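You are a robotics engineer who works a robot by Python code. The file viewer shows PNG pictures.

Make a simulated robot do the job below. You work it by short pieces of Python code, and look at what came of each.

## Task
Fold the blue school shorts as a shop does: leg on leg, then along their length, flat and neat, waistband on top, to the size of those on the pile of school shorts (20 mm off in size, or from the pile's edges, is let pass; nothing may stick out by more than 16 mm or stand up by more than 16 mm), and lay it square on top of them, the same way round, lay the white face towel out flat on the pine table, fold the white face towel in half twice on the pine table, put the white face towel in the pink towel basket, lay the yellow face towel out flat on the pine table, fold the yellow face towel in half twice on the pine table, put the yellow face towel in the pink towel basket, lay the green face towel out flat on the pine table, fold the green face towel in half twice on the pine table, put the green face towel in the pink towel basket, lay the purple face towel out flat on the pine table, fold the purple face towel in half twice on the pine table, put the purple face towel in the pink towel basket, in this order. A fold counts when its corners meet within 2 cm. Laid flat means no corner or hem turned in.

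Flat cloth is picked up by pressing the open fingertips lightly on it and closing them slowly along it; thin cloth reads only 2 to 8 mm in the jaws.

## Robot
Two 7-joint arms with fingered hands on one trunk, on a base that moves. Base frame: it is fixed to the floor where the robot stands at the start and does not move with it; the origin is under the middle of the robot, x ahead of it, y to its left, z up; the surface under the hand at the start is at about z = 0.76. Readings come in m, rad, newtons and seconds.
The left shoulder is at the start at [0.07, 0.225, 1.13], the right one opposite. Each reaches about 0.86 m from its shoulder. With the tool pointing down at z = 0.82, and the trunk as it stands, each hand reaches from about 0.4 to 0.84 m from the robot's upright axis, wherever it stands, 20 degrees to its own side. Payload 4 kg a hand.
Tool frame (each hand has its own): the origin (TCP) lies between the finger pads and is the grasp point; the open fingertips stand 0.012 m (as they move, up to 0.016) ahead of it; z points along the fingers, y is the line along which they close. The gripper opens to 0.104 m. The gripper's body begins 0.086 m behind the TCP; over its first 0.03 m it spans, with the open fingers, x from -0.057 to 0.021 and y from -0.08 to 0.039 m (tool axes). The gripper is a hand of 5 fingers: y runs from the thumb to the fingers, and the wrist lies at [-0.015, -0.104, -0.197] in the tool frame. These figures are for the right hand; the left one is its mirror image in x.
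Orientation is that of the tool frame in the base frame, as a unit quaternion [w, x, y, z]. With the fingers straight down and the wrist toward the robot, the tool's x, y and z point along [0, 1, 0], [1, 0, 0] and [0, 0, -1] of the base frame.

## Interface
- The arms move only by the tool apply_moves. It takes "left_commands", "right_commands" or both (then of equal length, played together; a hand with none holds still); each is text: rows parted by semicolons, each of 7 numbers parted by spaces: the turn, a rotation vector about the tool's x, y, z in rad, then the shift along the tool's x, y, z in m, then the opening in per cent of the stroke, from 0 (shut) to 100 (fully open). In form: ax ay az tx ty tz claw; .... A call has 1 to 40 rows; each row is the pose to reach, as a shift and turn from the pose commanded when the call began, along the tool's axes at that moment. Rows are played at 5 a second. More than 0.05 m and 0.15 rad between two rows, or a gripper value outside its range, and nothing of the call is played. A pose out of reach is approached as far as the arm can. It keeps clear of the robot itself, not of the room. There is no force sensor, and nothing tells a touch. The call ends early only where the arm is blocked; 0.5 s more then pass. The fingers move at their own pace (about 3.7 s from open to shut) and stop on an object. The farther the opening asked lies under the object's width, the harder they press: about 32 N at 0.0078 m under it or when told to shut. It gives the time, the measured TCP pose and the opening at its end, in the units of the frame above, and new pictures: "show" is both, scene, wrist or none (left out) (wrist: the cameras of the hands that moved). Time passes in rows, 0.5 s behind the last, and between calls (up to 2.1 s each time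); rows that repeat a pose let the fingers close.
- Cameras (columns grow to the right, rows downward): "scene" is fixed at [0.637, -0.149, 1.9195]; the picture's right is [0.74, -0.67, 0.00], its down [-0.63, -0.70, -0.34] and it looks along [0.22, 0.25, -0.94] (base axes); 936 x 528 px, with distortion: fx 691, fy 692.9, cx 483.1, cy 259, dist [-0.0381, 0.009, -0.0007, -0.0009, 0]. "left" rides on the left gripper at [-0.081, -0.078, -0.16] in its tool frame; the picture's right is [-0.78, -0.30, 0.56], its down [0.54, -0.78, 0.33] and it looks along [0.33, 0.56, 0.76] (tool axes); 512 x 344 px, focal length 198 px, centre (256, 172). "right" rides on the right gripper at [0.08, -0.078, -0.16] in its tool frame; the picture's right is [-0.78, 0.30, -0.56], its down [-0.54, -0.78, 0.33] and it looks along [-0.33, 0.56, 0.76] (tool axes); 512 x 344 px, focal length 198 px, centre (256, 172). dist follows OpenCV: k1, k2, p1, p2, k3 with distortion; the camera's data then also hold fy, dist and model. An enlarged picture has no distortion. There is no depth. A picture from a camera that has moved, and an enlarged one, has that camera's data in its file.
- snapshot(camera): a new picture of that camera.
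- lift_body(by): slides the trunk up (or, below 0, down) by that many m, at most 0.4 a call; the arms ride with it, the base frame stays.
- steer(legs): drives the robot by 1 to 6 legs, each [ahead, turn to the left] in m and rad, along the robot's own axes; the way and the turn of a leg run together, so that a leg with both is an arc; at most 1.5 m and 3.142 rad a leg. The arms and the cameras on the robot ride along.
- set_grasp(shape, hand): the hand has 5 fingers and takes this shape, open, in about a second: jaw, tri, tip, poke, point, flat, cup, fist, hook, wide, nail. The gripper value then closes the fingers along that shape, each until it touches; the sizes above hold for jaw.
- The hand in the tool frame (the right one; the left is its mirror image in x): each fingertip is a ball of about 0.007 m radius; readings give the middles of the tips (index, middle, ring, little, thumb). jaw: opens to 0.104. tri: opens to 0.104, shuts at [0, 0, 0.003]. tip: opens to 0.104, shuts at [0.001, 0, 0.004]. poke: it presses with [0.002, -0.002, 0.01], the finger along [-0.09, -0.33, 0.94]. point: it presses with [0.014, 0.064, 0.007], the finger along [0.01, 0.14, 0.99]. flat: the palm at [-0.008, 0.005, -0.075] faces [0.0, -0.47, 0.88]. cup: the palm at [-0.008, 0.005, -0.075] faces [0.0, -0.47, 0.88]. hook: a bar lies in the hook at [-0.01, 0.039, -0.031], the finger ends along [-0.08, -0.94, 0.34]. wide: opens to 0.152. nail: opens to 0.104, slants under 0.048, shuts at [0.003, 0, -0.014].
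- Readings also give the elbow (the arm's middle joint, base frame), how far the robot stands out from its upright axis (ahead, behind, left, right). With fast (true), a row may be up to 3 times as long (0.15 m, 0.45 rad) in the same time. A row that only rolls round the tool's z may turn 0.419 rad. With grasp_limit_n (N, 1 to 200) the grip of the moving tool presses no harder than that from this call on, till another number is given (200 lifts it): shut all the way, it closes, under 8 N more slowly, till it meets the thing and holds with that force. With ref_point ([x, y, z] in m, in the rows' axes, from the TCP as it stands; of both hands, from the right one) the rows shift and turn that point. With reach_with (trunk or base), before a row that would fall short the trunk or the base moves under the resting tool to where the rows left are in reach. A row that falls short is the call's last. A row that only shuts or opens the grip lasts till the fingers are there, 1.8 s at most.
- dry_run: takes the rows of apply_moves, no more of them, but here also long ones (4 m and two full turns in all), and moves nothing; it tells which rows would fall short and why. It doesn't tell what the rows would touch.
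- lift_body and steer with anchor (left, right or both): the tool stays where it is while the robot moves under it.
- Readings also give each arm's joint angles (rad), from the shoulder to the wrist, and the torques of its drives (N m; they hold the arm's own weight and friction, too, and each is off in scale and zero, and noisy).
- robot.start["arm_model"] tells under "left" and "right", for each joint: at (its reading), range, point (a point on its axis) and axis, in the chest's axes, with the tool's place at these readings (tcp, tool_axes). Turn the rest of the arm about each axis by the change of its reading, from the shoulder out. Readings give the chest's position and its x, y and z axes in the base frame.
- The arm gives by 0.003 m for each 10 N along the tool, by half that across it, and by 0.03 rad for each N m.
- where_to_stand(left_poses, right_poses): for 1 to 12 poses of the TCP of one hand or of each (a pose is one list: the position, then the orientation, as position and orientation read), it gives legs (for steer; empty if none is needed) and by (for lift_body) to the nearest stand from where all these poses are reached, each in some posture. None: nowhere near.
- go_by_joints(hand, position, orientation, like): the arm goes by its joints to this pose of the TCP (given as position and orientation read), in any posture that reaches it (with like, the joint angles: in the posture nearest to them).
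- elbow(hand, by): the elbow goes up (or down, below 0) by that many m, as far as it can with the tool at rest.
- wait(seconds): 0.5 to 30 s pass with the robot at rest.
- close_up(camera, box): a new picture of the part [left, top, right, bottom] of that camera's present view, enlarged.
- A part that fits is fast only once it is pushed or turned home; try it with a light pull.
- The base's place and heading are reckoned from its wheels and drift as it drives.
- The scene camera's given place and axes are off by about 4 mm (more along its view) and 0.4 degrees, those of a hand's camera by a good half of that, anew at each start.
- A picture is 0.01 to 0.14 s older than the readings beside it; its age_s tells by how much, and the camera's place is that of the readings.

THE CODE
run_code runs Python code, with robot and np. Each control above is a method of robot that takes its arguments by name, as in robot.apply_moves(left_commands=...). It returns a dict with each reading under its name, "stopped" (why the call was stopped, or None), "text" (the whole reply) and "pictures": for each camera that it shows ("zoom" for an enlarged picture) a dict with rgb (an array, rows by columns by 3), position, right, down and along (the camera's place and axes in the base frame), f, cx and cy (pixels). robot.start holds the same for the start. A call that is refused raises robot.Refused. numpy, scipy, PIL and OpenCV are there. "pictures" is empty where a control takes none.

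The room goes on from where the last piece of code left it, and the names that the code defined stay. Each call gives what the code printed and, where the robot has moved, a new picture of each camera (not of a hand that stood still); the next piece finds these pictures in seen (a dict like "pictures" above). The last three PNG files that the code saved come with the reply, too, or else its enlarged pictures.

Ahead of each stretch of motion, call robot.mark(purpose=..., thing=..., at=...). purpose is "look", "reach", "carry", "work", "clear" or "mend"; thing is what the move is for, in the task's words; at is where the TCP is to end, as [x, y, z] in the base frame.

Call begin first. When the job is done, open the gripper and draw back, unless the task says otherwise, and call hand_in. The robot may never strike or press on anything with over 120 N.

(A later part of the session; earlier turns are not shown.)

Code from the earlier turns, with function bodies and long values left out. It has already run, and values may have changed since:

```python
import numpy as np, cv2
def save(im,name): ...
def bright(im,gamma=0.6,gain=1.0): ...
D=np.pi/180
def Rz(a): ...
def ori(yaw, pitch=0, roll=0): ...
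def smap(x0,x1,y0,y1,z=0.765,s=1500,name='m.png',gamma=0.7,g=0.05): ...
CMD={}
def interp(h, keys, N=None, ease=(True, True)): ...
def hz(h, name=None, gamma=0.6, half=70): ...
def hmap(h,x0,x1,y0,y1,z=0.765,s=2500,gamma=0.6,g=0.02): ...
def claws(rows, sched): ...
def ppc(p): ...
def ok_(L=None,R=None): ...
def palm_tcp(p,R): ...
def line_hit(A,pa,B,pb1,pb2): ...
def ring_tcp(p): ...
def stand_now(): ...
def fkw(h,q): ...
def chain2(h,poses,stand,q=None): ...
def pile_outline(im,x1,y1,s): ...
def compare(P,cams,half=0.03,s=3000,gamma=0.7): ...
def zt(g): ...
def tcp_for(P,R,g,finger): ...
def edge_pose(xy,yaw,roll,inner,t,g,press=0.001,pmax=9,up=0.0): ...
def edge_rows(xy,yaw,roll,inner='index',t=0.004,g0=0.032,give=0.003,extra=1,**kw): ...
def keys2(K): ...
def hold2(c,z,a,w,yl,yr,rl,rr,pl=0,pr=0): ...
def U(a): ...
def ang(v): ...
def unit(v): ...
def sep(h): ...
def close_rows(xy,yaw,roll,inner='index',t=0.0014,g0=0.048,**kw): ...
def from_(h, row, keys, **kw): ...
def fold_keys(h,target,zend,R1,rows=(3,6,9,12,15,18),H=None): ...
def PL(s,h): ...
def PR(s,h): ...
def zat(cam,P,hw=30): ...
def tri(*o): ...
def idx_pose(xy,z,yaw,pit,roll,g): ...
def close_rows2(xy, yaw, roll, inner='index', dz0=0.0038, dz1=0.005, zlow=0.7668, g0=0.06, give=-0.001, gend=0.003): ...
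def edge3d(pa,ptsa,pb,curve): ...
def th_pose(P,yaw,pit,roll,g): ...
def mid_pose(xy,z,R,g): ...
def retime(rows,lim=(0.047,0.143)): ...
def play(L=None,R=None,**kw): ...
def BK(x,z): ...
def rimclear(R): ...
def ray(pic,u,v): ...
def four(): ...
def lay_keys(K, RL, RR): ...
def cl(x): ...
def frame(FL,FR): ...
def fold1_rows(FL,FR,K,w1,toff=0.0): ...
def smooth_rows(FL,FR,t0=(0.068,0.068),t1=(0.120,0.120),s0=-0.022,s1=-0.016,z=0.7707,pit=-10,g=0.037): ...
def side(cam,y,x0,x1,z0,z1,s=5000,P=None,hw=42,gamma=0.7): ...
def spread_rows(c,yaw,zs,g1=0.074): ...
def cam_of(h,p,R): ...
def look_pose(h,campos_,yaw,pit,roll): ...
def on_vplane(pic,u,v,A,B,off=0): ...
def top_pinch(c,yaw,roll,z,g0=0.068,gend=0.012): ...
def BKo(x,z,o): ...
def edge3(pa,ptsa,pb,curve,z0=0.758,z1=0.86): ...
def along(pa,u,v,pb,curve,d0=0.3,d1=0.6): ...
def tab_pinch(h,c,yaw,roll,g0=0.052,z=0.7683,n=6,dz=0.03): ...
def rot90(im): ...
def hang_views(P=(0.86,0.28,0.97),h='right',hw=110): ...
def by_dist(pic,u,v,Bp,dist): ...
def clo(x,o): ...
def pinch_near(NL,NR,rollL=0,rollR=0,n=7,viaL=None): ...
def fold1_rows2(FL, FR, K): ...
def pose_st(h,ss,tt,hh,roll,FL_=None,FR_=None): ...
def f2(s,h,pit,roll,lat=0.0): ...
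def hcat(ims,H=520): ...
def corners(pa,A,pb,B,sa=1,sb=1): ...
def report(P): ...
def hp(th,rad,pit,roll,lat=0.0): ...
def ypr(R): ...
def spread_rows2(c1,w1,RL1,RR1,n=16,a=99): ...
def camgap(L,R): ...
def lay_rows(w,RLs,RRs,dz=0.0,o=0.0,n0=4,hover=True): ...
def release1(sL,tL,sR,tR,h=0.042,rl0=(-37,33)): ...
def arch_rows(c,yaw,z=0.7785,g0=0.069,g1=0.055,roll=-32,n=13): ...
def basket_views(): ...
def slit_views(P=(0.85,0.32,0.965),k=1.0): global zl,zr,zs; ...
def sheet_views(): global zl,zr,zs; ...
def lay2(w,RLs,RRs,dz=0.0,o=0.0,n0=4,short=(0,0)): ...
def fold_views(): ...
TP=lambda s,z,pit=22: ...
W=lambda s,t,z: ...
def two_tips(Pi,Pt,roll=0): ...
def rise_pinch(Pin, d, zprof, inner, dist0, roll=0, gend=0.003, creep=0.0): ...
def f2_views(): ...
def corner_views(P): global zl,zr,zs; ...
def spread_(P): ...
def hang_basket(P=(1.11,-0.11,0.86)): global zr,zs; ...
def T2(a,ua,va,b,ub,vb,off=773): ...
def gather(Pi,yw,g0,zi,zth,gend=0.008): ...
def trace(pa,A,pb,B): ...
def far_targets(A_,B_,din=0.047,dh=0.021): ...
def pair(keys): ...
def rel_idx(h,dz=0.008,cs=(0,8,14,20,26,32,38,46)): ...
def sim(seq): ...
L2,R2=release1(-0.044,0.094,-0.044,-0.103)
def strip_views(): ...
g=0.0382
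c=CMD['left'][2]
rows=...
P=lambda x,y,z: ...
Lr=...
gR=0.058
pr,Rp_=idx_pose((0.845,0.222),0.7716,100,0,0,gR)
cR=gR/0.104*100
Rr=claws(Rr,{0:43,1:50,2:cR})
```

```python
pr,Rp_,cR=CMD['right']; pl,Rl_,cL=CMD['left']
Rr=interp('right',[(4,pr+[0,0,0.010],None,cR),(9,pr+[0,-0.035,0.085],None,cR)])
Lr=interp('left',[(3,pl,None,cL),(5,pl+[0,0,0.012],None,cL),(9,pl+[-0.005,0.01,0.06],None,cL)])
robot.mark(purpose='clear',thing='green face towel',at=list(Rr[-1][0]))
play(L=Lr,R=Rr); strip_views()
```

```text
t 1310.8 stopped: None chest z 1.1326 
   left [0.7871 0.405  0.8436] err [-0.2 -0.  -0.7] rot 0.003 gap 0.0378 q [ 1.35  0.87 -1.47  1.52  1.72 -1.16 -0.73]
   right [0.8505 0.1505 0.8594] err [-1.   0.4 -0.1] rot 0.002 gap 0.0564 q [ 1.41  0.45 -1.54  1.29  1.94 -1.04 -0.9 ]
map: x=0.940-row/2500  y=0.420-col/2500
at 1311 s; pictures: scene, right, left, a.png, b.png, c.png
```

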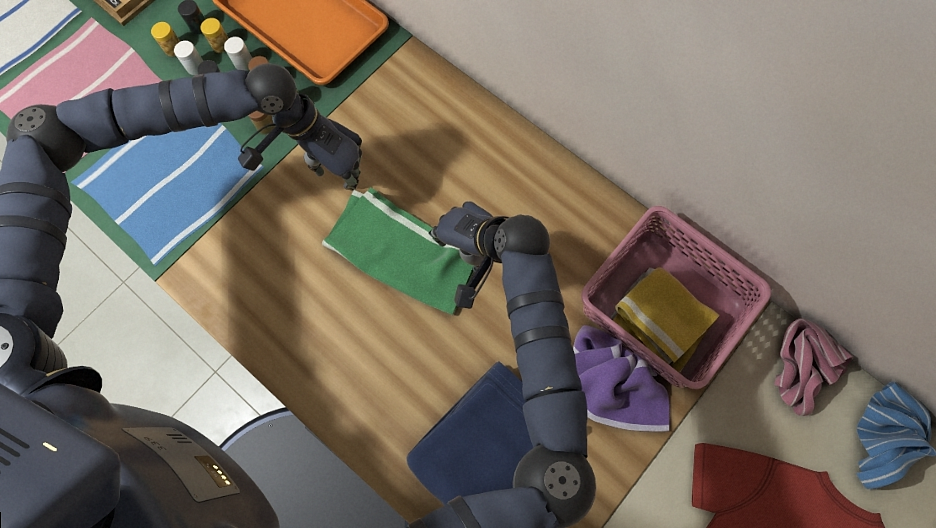

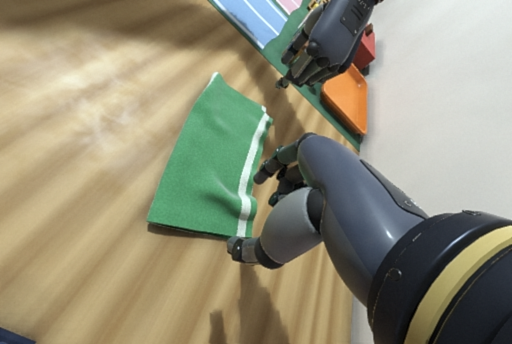

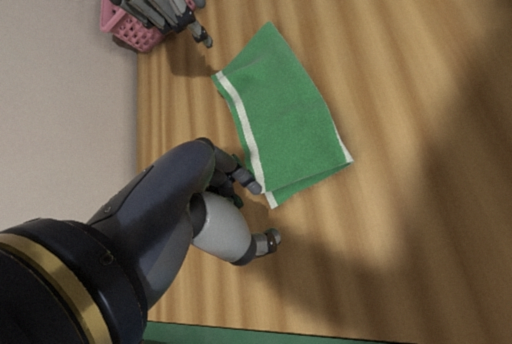

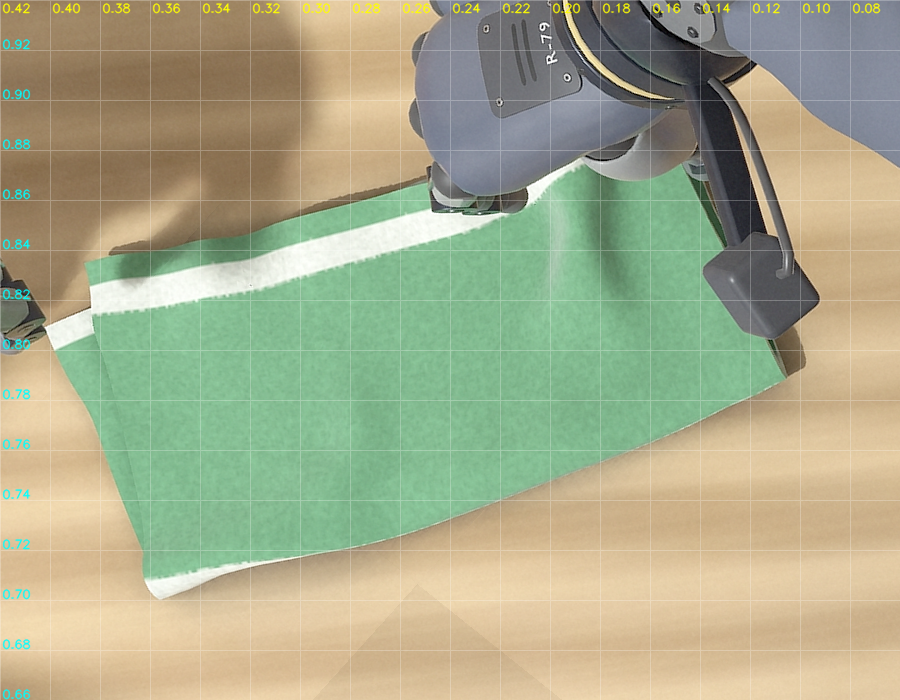

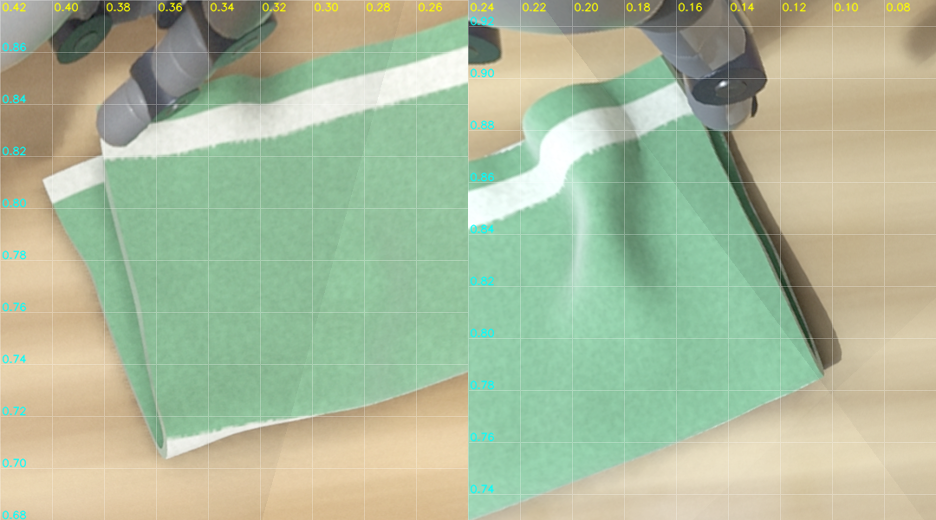

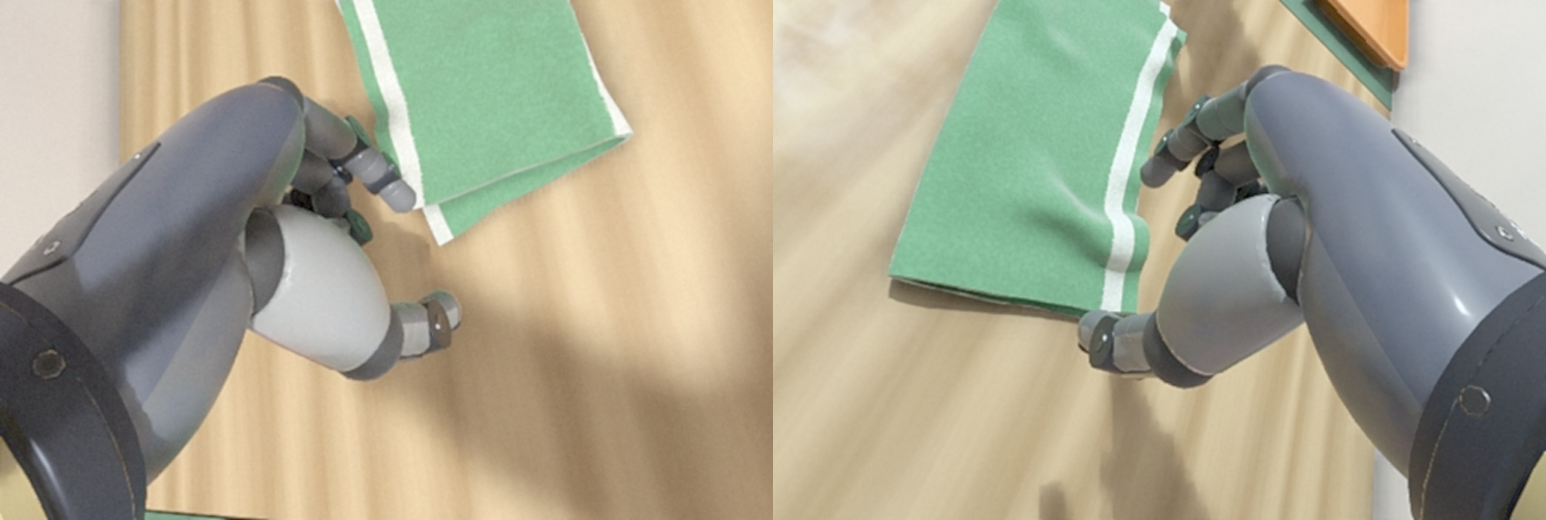

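```python
CL_=np.array([0.838,0.385]); CR_=np.array([0.906,0.163]); out={}
spec=(('left',CL_,12,-1,0.026,0.020,([0.020,0.034,0.046],[0.7725,0.7695,0.7690])),('right',CR_,24,1,0.025,0.017,([0.020,0.034,0.046],[0.7745,0.7738,0.7738])))
for h,Cn,yw_,sg,ds,dt,prof in spec:
    Pin=np.r_[Cn-ds*U(yw_)+sg*dt*U(yw_+90),0.7720]
    rp=rise_pinch(Pin,np.r_[U(yw_),0][:2],prof,'thumb',0.046); p0,Rm,c0=rp[0]
    A=interp(h,[(10,p0+[0,0,0.03],Rm,c0)]); c_=CMD[h][2]; nst=max(1,int(abs(c_-c0)//5.5))
    A=[(a_,b_,c_+(c0-c_)*min(1,(i+1)/nst)) for i,(a_,b_,_) in enumerate(A)]
    out[h]=(A,rp)
robot.mark(purpose='mend',thing='green face towel',at=list(out['left'][1][0][0]))
print(camgap(out['left'][0],out['right'][0]))
play(L=out['left'][0],R=out['right'][0])
save(hcat([hmap('left',0.76,0.90,0.30,0.44,z=0.769,s=3600),hmap('right',0.81,0.95,0.10,0.24,z=0.769,s=3600)]),'b.png')
smap(0.66,0.96,0.06,0.44,z=0.768,s=2300,name='a.png',g=0.02)
```

```text
(np.float64(0.056), np.float64(0.056))
t 1313.7 stopped: None chest z 1.1338 
   left [0.8386 0.365  0.8029] err [-0.8  0.2 -1. ] rot 0.005 gap 0.0268 q [ 1.25  0.74 -1.52  1.69  0.78 -1.16  1.16]
   right [0.8961 0.1781 0.806 ] err [-1.   0.4 -0.3] rot 0.005 gap 0.0260 q [ 1.43  0.35 -1.79  1.48  0.81 -0.94  1.2 ]
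map: x=0.960-row/2300  y=0.440-col/2300
at 1314 s; pictures: scene, right, left, b.png, a.png
```

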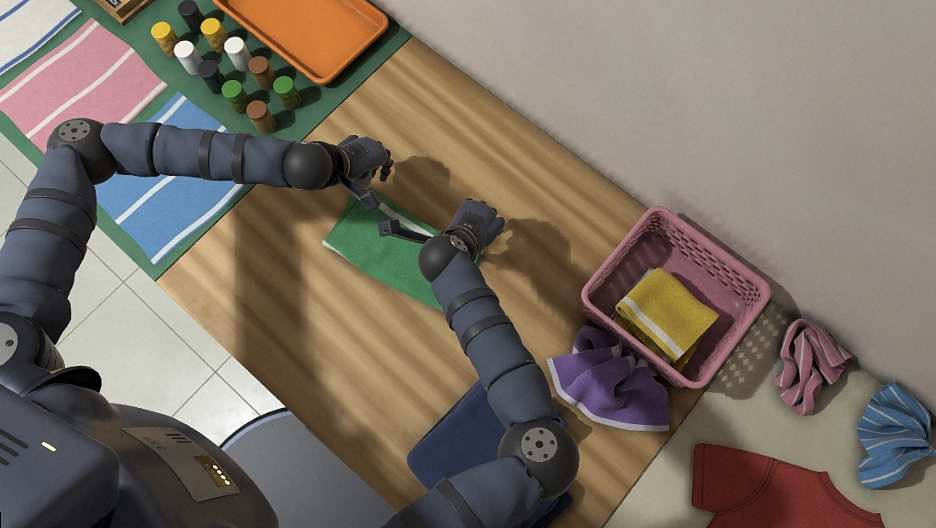

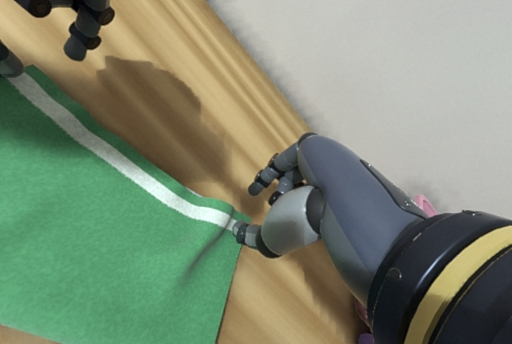

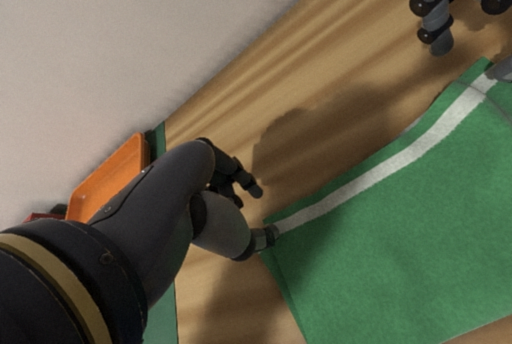

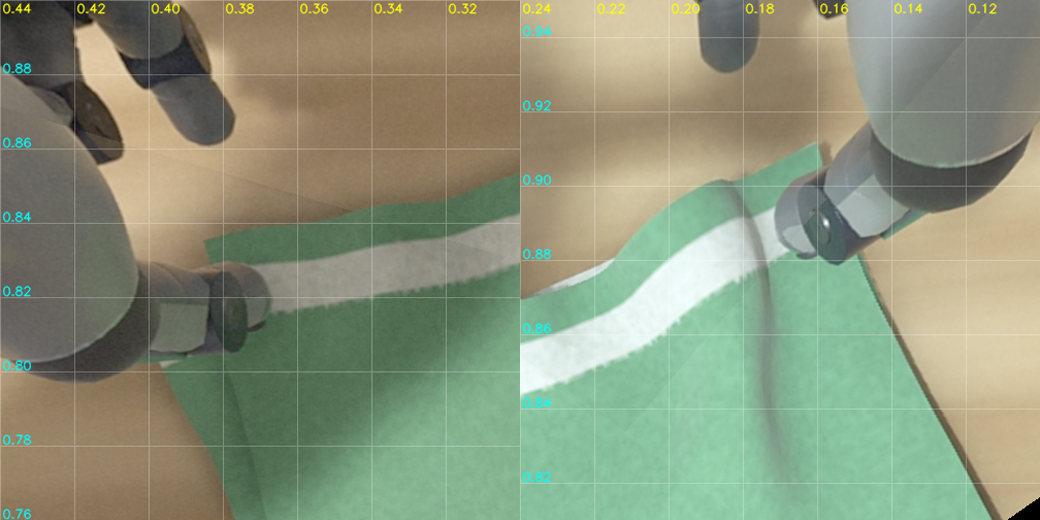

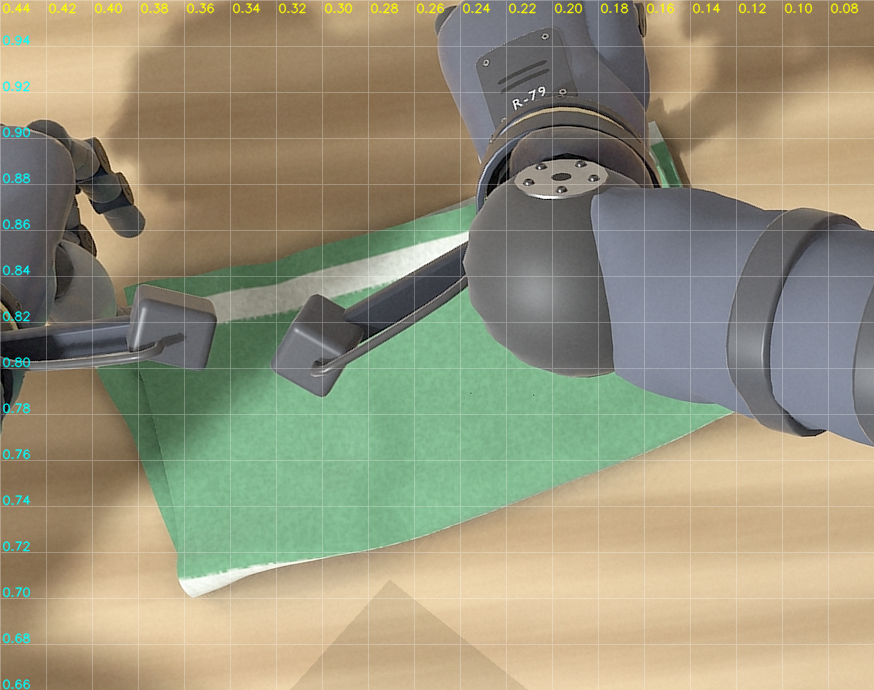

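```python
CL_=np.array([0.8355,0.385]); CR_=np.array([0.911,0.161]); out={}
spec=(('left',CL_,12,-1,0.026,0.020,([0.020,0.034,0.046],[0.7725,0.7695,0.7690]),-8,(-0.0175,0.015),7),('right',CR_,24,1,0.025,0.017,([0.020,0.034,0.046],[0.7745,0.7738,0.7738]),8,(-0.0014,-0.009),-4))
for h,Cn,yw_,sg,ds,dt,prof,rl,dsp,dy in spec:
    Pin=np.r_[Cn-ds*U(yw_)+sg*dt*U(yw_+90),0.7718]
    rp=rise_pinch(Pin,U(yw_),prof,'thumb',0.046,roll=rl); p0,Rm,c0=rp[0]
    A=[(a_,b_,c0) for a_,b_,_ in interp(h,[(2,p0+[0,0,0.016],Rm,c0),(5,p0,Rm,c0)])]
    C=rp[1:]+[rp[-1]]; pe,Re,_=C[-1]
    out[h]=A+C+from_(h,C[-1],[(3,pe+[0,0,0.014],None,0)])
    globals()['plan_'+h]=(pe,Re,np.array(dsp),dy)
print(camgap(out['left'],out['right']))
play(L=out['left'],R=out['right'],grasp_limit_n=12); print(sep('left'),sep('right'))
save(hcat([hz('left',half=80),hz('right',half=80)]),'c.png')
```

```text
(np.float64(0.08), np.float64(0.109))
t 1317.1 stopped: None chest z 1.1326 
   left [0.8228 0.3622 0.7897] err [-0.9 -0.5 -0.8] rot 0.005 gap 0.0000 q [ 1.14  0.86 -1.49  1.81  0.64 -1.    1.31]
   right [0.8886 0.1695 0.7912] err [-1.5  0.1 -0.2] rot 0.003 gap 0.0000 q [ 1.33  0.46 -1.74  1.58  0.61 -0.82  1.34]
0.011909659944767524 0.009097252332435328
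at 1318 s; pictures: scene, right, left, c.png
```

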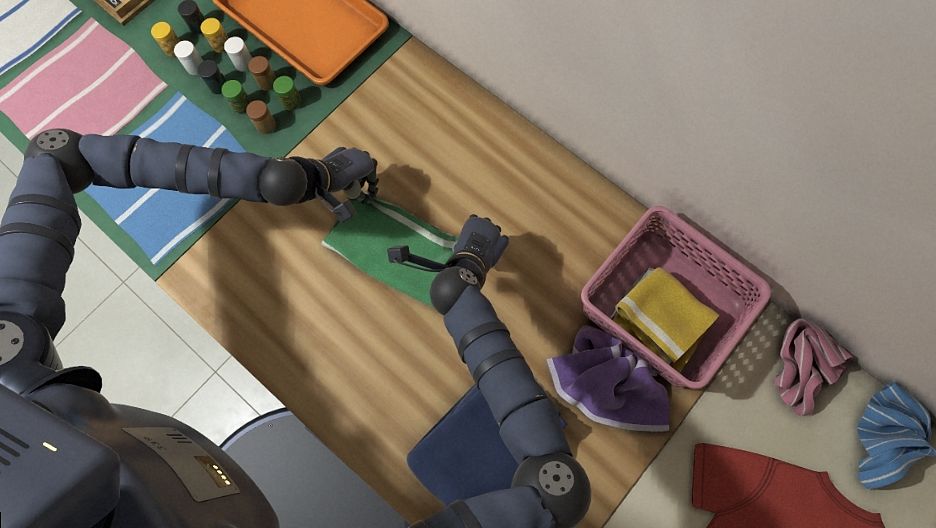

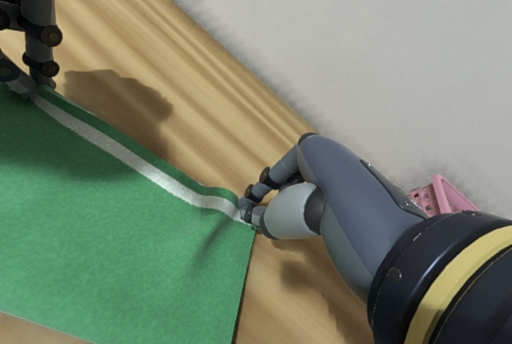

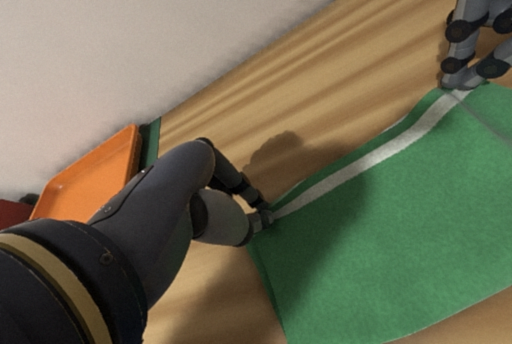

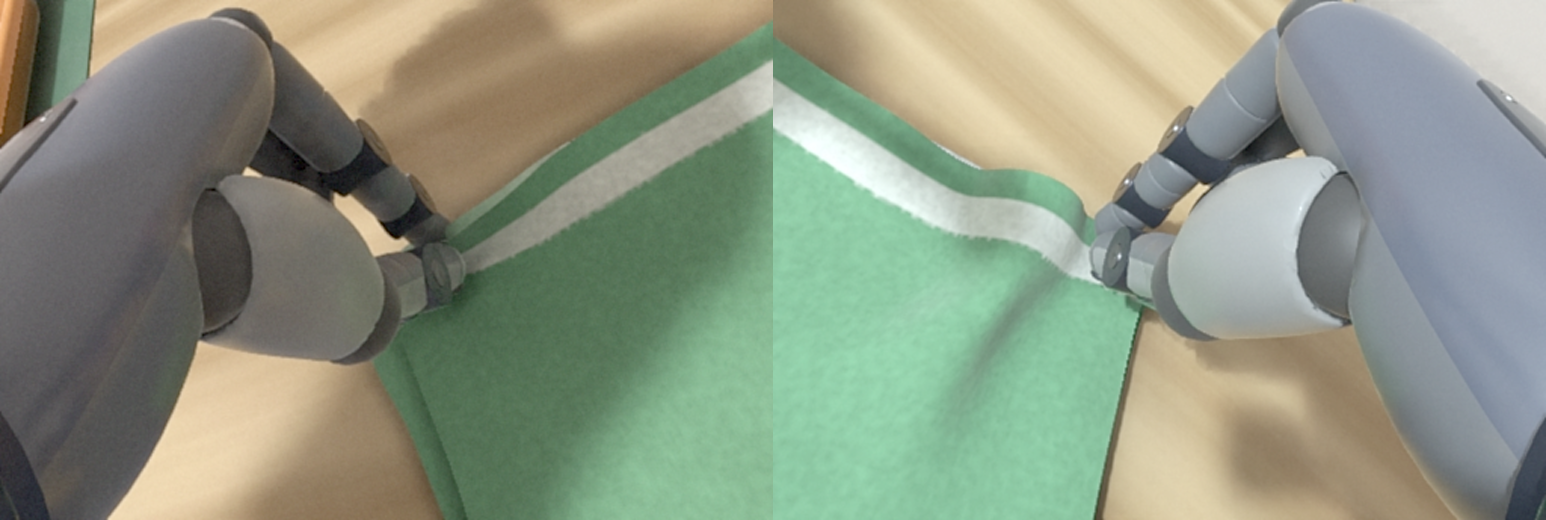

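```python
Pin=np.array([0.872,0.183,0.7825]); rp=rise_pinch(Pin,U(22),([0.020,0.034,0.046],[0.7775,0.7752,0.7750]),'thumb',0.046,roll=6); p0,Rm,c0=rp[0]
A=interp('right',[(4,p0+[0,0,0.022],Rm,c0),(7,p0+[0,0,0.012],Rm,c0),(9,p0,Rm,c0)]); A=claws(A,{0:c0})
C=rp[1:]+[rp[-1]]; pe,Re,_=C[-1]
Rr=A+C+from_('right',C[-1],[(2,pe+[0,0,0.008],None,0)])
print(camgap([tuple(CMD['left'])],Rr))
robot.mark(purpose='mend',thing='green face towel',at=list(pe))
play(R=Rr,grasp_limit_n=12); print(sep('left'),sep('right'))
save(hcat([hz('left',half=80),hz('right',half=80)]),'c.png')
```

```text
(np.float64(0.091), np.float64(0.095))
t 1322.5 stopped: None chest z 1.1339 
   right [0.8806 0.1871 0.7928] err [-1.5  0.2  0.6] rot 0.003 gap 0.0000 q [ 1.42  0.26 -1.73  1.24  1.25 -0.99  0.9 ]
0.011909659944767524 0.01449310180741169
at 1322 s; pictures: scene, right, c.png
```

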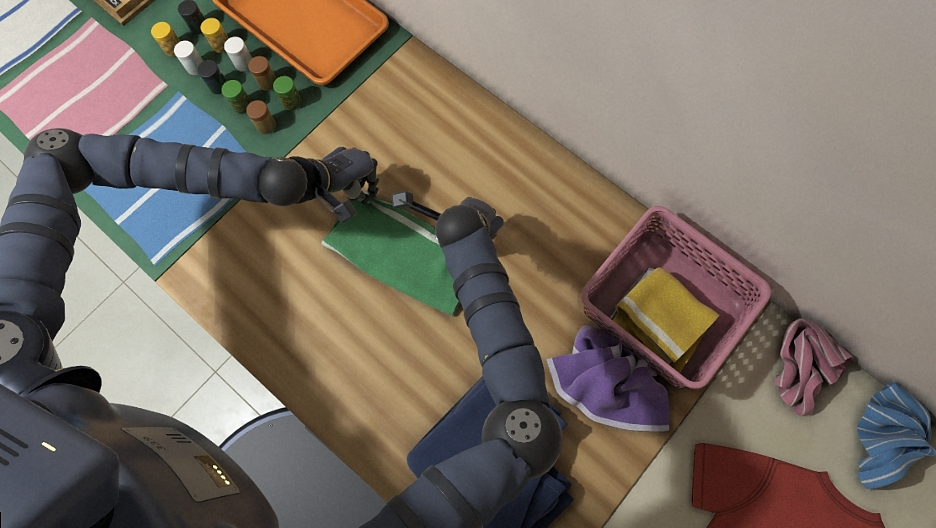

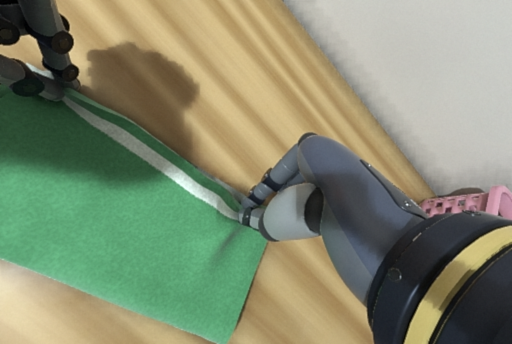

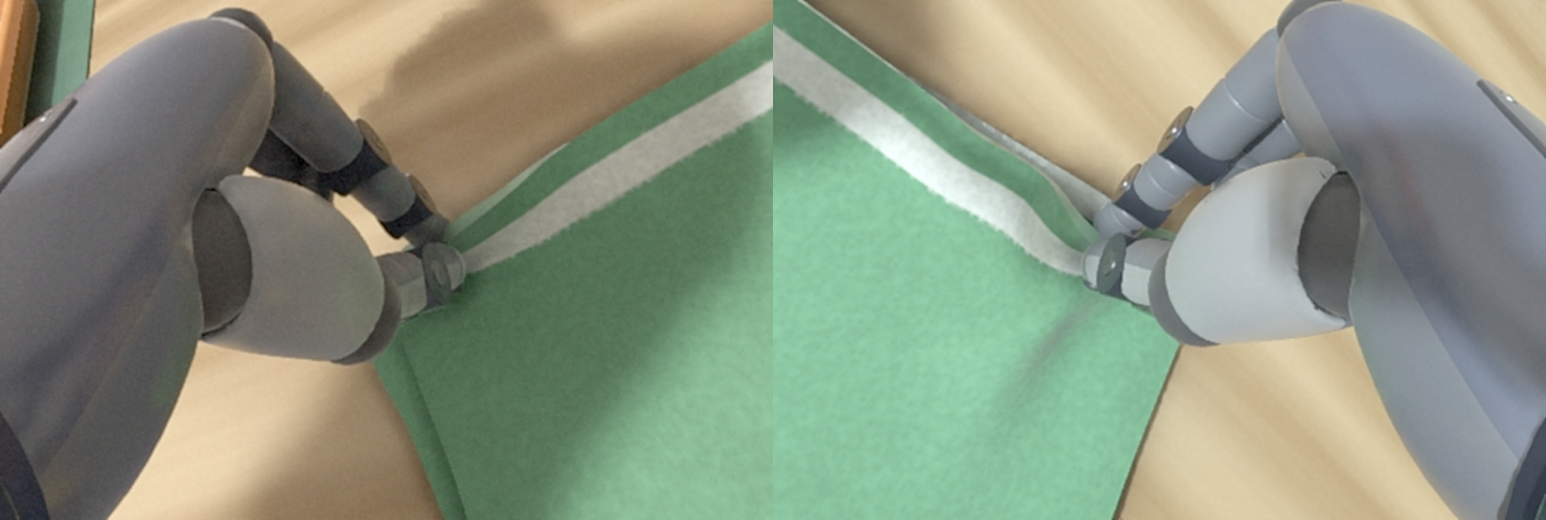

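```python
pl,Rl_,_=CMD['left']; pr,Rp_,_=CMD['right']
Lr=interp('left',[(6,pl+[-0.0165,0.0135,0.001],Rz(7*D)@Rl_,0)]); Rr=interp('right',[(6,pr+[0.004,-0.007,-0.001],Rz(-2*D)@Rp_,0)])
robot.mark(purpose='work',thing='green face towel',at=list(Lr[-1][0]))
play(L=Lr,R=Rr); print(sep('left'),sep('right'))
save(hcat([hmap('left',0.70,0.88,0.26,0.44,z=0.769,s=3000),hmap('right',0.76,0.94,0.08,0.30,z=0.769,s=3000)]),'b.png')
smap(0.66,0.96,0.06,0.44,z=0.768,s=2300,name='a.png',g=0.02)
```

```text
t 1324.2 stopped: None chest z 1.1339 
   left [0.807  0.3751 0.7908] err [-0.2 -1.1 -0.7] rot 0.004 gap 0.0000 q [ 1.11  0.89 -1.47  1.88  0.56 -1.09  1.44]
   right [0.8844 0.1816 0.7911] err [-1.7  1.7 -0.1] rot 0.006 gap 0.0000 q [ 1.42  0.27 -1.73  1.24  1.24 -0.99  0.92]
0.011909659944767524 0.013080137613954986
map: x=0.960-row/2300  y=0.440-col/2300
at 1324 s; pictures: scene, right, left, b.png, a.png
```

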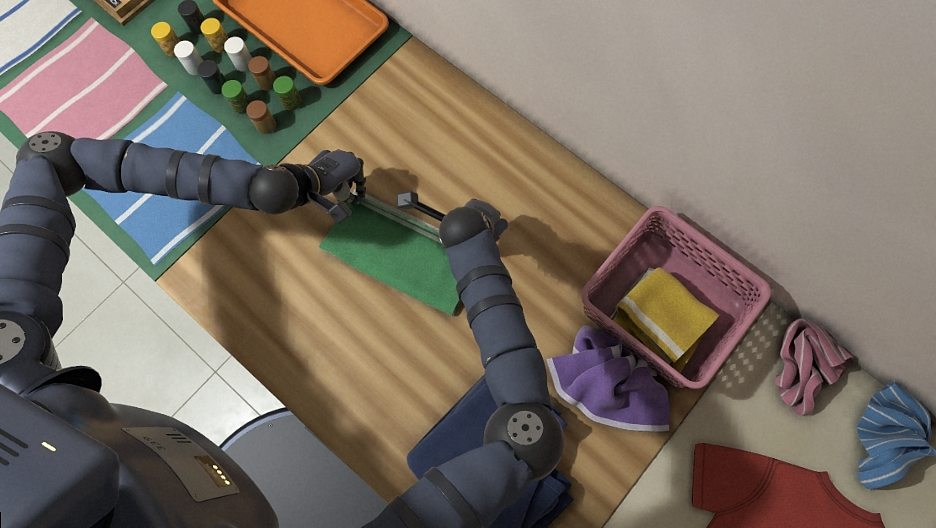

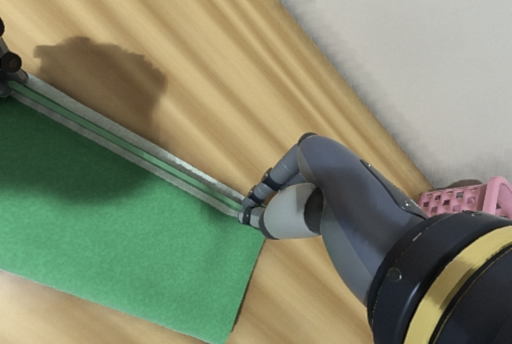

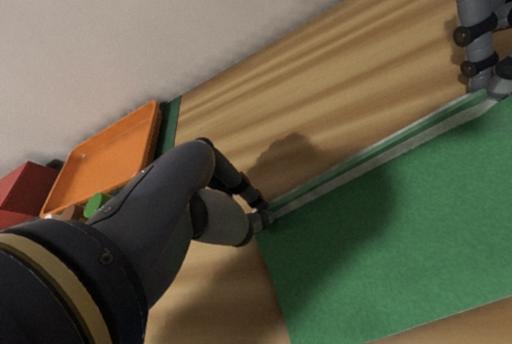

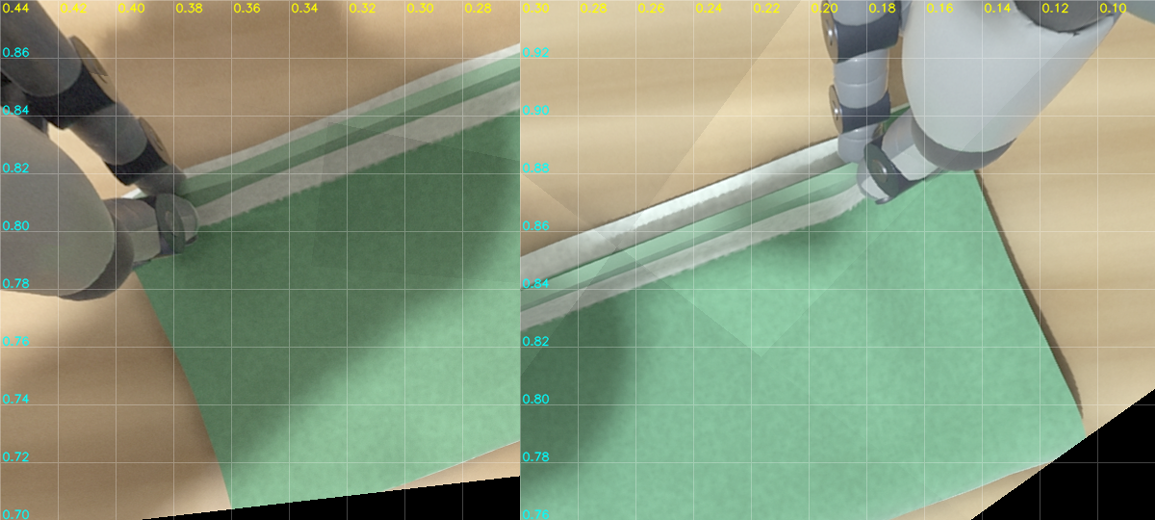

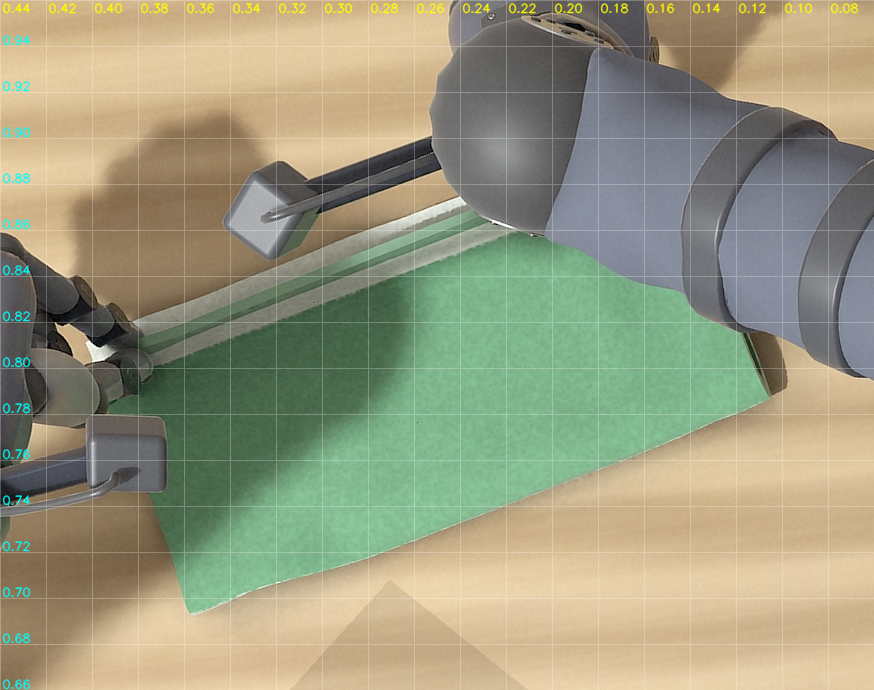

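```python
def rel_th(h,cs=(8,14,20,26,32),dz=-0.002):
    p,Rm,_=CMD[h]; Pt=p+Rm@np.array([0,-0.010,zt(0.003)]); y_,p_,r_=ypr(Rm); out=[]
    for i,c in enumerate(cs):
        f=(i+1)/len(cs); out.append((*th_pose(Pt+[0,0,dz*f],y_,p_+(6-p_)*f,r_,c/100*0.104),c))
    return out
a2=-70; E0=np.array([0.752,0.381]); E1=np.array([0.8465,0.1305])
cr2=close_rows2(E0+0.060*U(a2),a2,3)
A=rel_th('left'); Lr=A+from_('left',A[-1],[(3,A[-1][0]+[0,0,0.03],None,32),(13,cr2[0][0]+[0,0,0.06],cr2[0][1],58)]); Lr=claws(Lr,{8:38,9:44,10:51,11:58})
A=rel_th('right'); Rr=A+from_('right',A[-1],[(3,A[-1][0]+[0,0,0.03],None,32),(13,[0.87,0.03,0.90],ori(100,12,-3),66)]); Rr=claws(Rr,{8:39,9:46,10:53,11:60,12:66})
print(camgap(Lr,Rr))
robot.mark(purpose='clear',thing='green face towel',at=list(Lr[-1][0]))
play(L=Lr,R=Rr)
smap(0.66,0.94,0.06,0.44,z=0.768,s=2400,name='a.png',g=0.02)
save(hcat([hmap('left',0.66,0.86,0.26,0.44,z=0.768,s=3000),hmap('right',0.75,0.95,0.07,0.25,z=0.768,s=3000)]),'b.png')
```

```text
(np.float64(0.092), np.float64(0.531))
t 1328.9 stopped: None chest z 1.1338 
   left [0.7586 0.3602 0.8308] err [-0.7 -0.7 -0.7] rot 0.002 gap 0.0591 q [ 1.35  1.   -1.61  1.7   1.92 -0.82 -0.92]
   right [0.8686 0.0301 0.9003] err [-1.4  0.1  0.3] rot 0.004 gap 0.0701 q [ 1.43  0.8  -1.53  1.37  2.28 -1.07 -1.28]
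map: x=0.940-row/2400  y=0.440-col/2400
at 1329 s; pictures: scene, right, left, a.png, b.png
```

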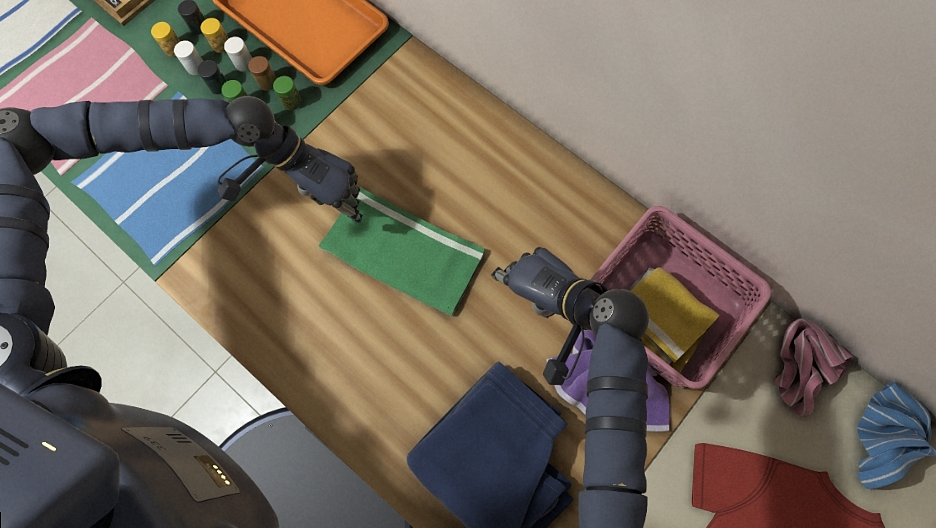

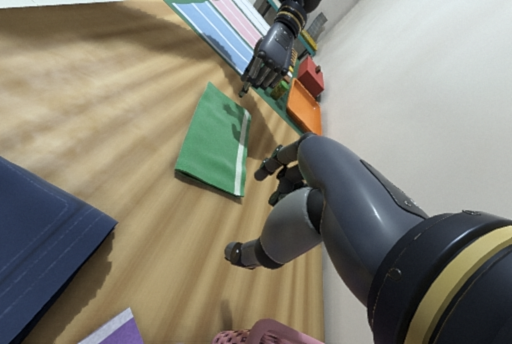

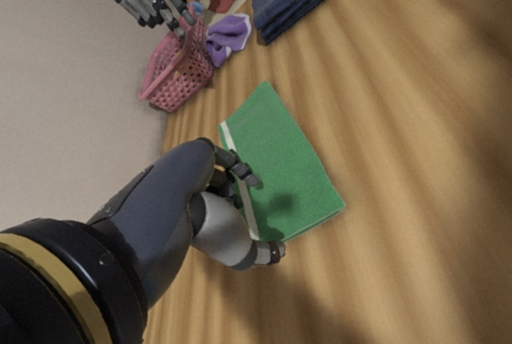

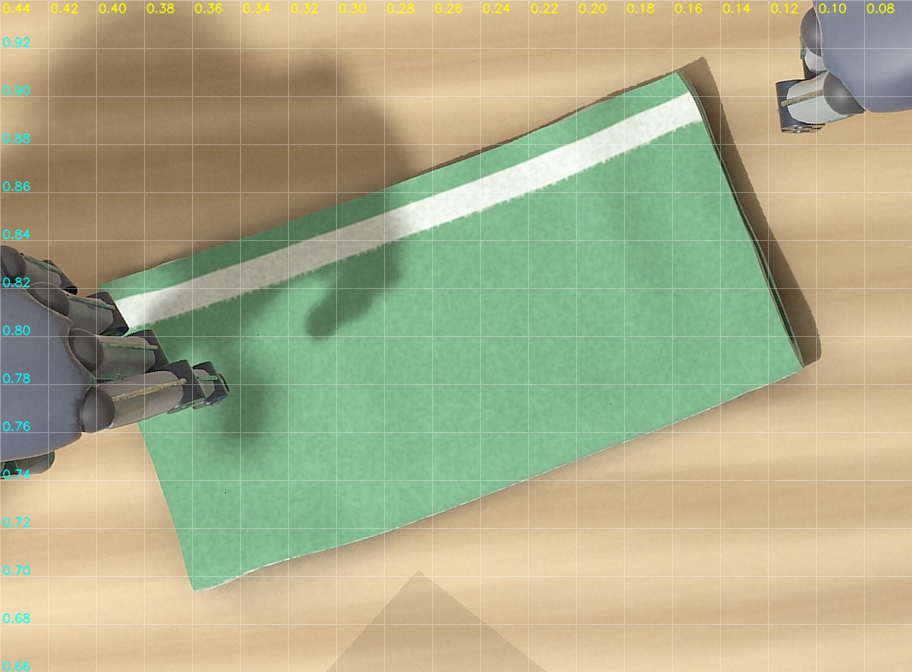

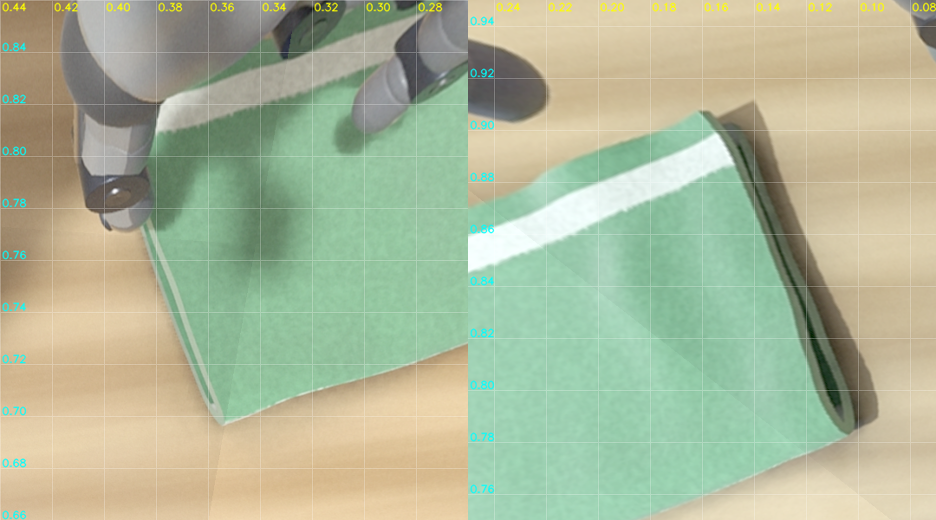

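```python
a2=-70; E0=np.array([0.756,0.3805]); E1=np.array([0.847,0.130])
cr2=close_rows2(E0+0.060*U(a2),a2,3); p0,Rm,_=cr2[0]
A=[(a_,b_,58) for a_,b_,_ in interp('left',[(3,p0+[0,0,0.018],Rm,58),(6,p0,Rm,58)])]
C=cr2[1:]+[cr2[-1]]
Lr=A+C+from_('left',C[-1],[(4,C[-1][0]+np.r_[0.008*U(a2),0.03],None,0)])
Rr=[(a_,b_,66) for a_,b_,_ in interp('right',[(8,[0.855,-0.05,0.925],ori(100,12,-3),66)])]
robot.mark(purpose='reach',thing='green face towel',at=list(p0))
play(L=Lr,R=Rr,grasp_limit_n=12); print(sep('left'))
save(hcat([hz('left',half=110),bright(zat('right',(0.78,0.32,0.785),hw=40)['rgb'],0.6)]),'c.png')
```

```text
t 1333.9 stopped: None chest z 1.1344 
   left [0.7754 0.3261 0.804 ] err [-0.4  0.3 -0.3] rot 0.003 gap 0.0000 q [ 1.14  0.94 -1.48  1.61  2.11 -0.72 -1.17]
   right [ 0.8541 -0.0496  0.9252] err [-0.9  0.4  0.2] rot 0.002 gap 0.0701 q [ 1.45  0.98 -1.5   1.43  2.32 -1.19 -1.35]
0.018116567003712374
at 1334 s; pictures: scene, right, left, c.png
```

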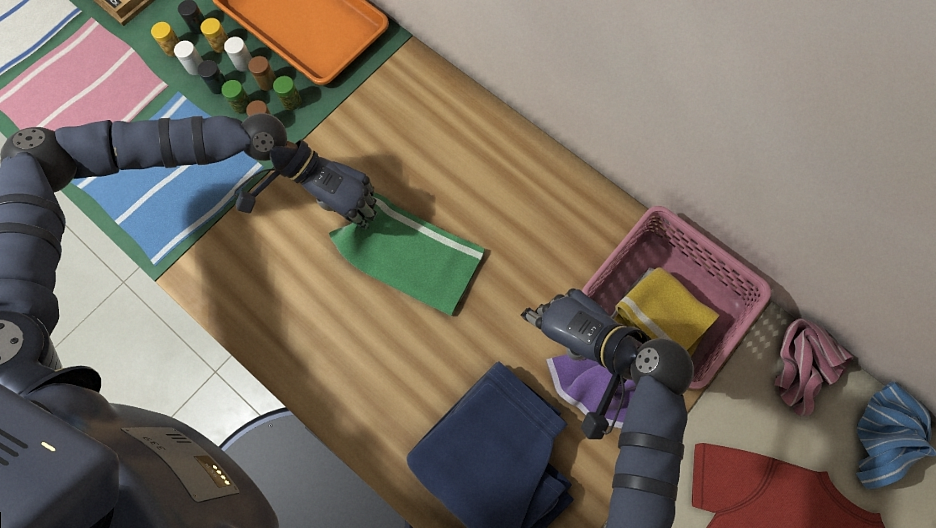

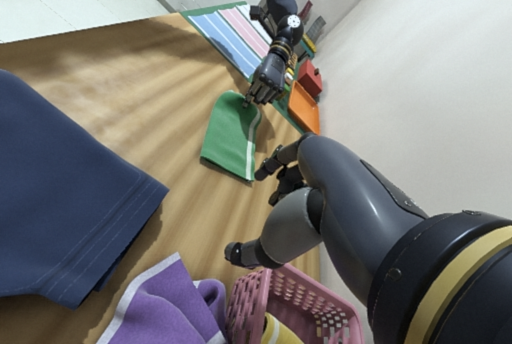

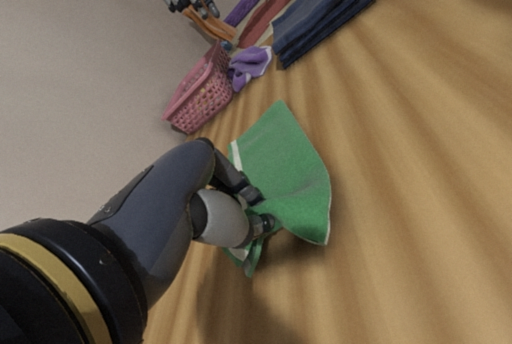

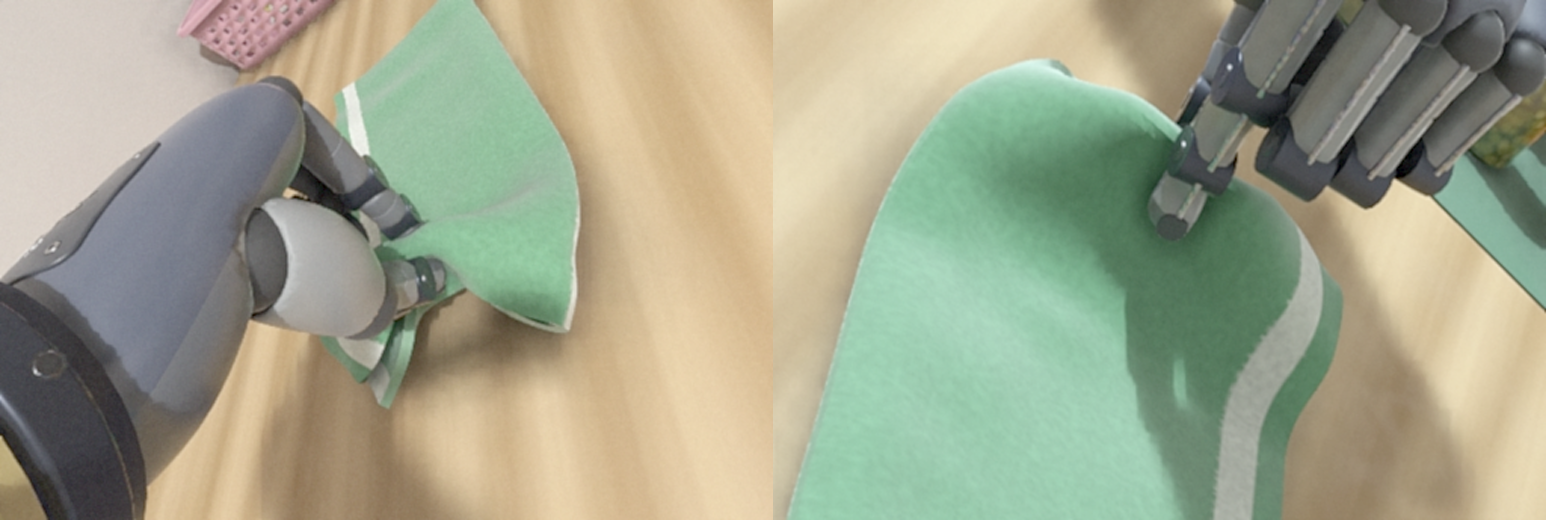

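```python
Kf=[(4,-0.178,0.068,-4,8),(8,-0.134,0.096,-16,12),(11,-0.108,0.078,-28,15),(14,-0.088,0.057,-37,16),(17,-0.064,0.047,-43,16)]
Lr=interp('left',[(r,*f2(s_,h_,p_,ro,0.002)) for r,s_,h_,p_,ro in Kf])
robot.mark(purpose='work',thing='green face towel',at=list(Lr[-1][0]))
print(camgap(Lr,[tuple(CMD['right'])])); play(L=Lr); print(sep('left'))
def f2_views():
    smap(0.70,0.94,0.08,0.34,z=0.772,s=3000,name='a.png',g=0.02)
    save(hcat([hmap('left',0.70,0.92,0.09,0.31,z=0.770,s=2800),hmap('right',0.70,0.92,0.09,0.31,z=0.770,s=2800)]),'b.png')
    zr=zat('right',(0.83,0.18,0.78),hw=60); save(hcat([hz('left',half=100),bright(zr['rgb'],0.7)]),'c.png')
f2_views()
```

```text
(np.float64(0.299), np.float64(0.299))
t 1338.0 stopped: None chest z 1.1336 
   left [0.8263 0.1906 0.8111] err [-0.7 -0.2 -0.9] rot 0.003 gap 0.0000 q [ 1.57  0.02 -1.94  1.24  1.39 -1.29 -0.07]
0.017564168070250297
map: x=0.940-row/3000  y=0.340-col/3000
at 1342 s; pictures: scene, left, a.png, b.png, c.png
```

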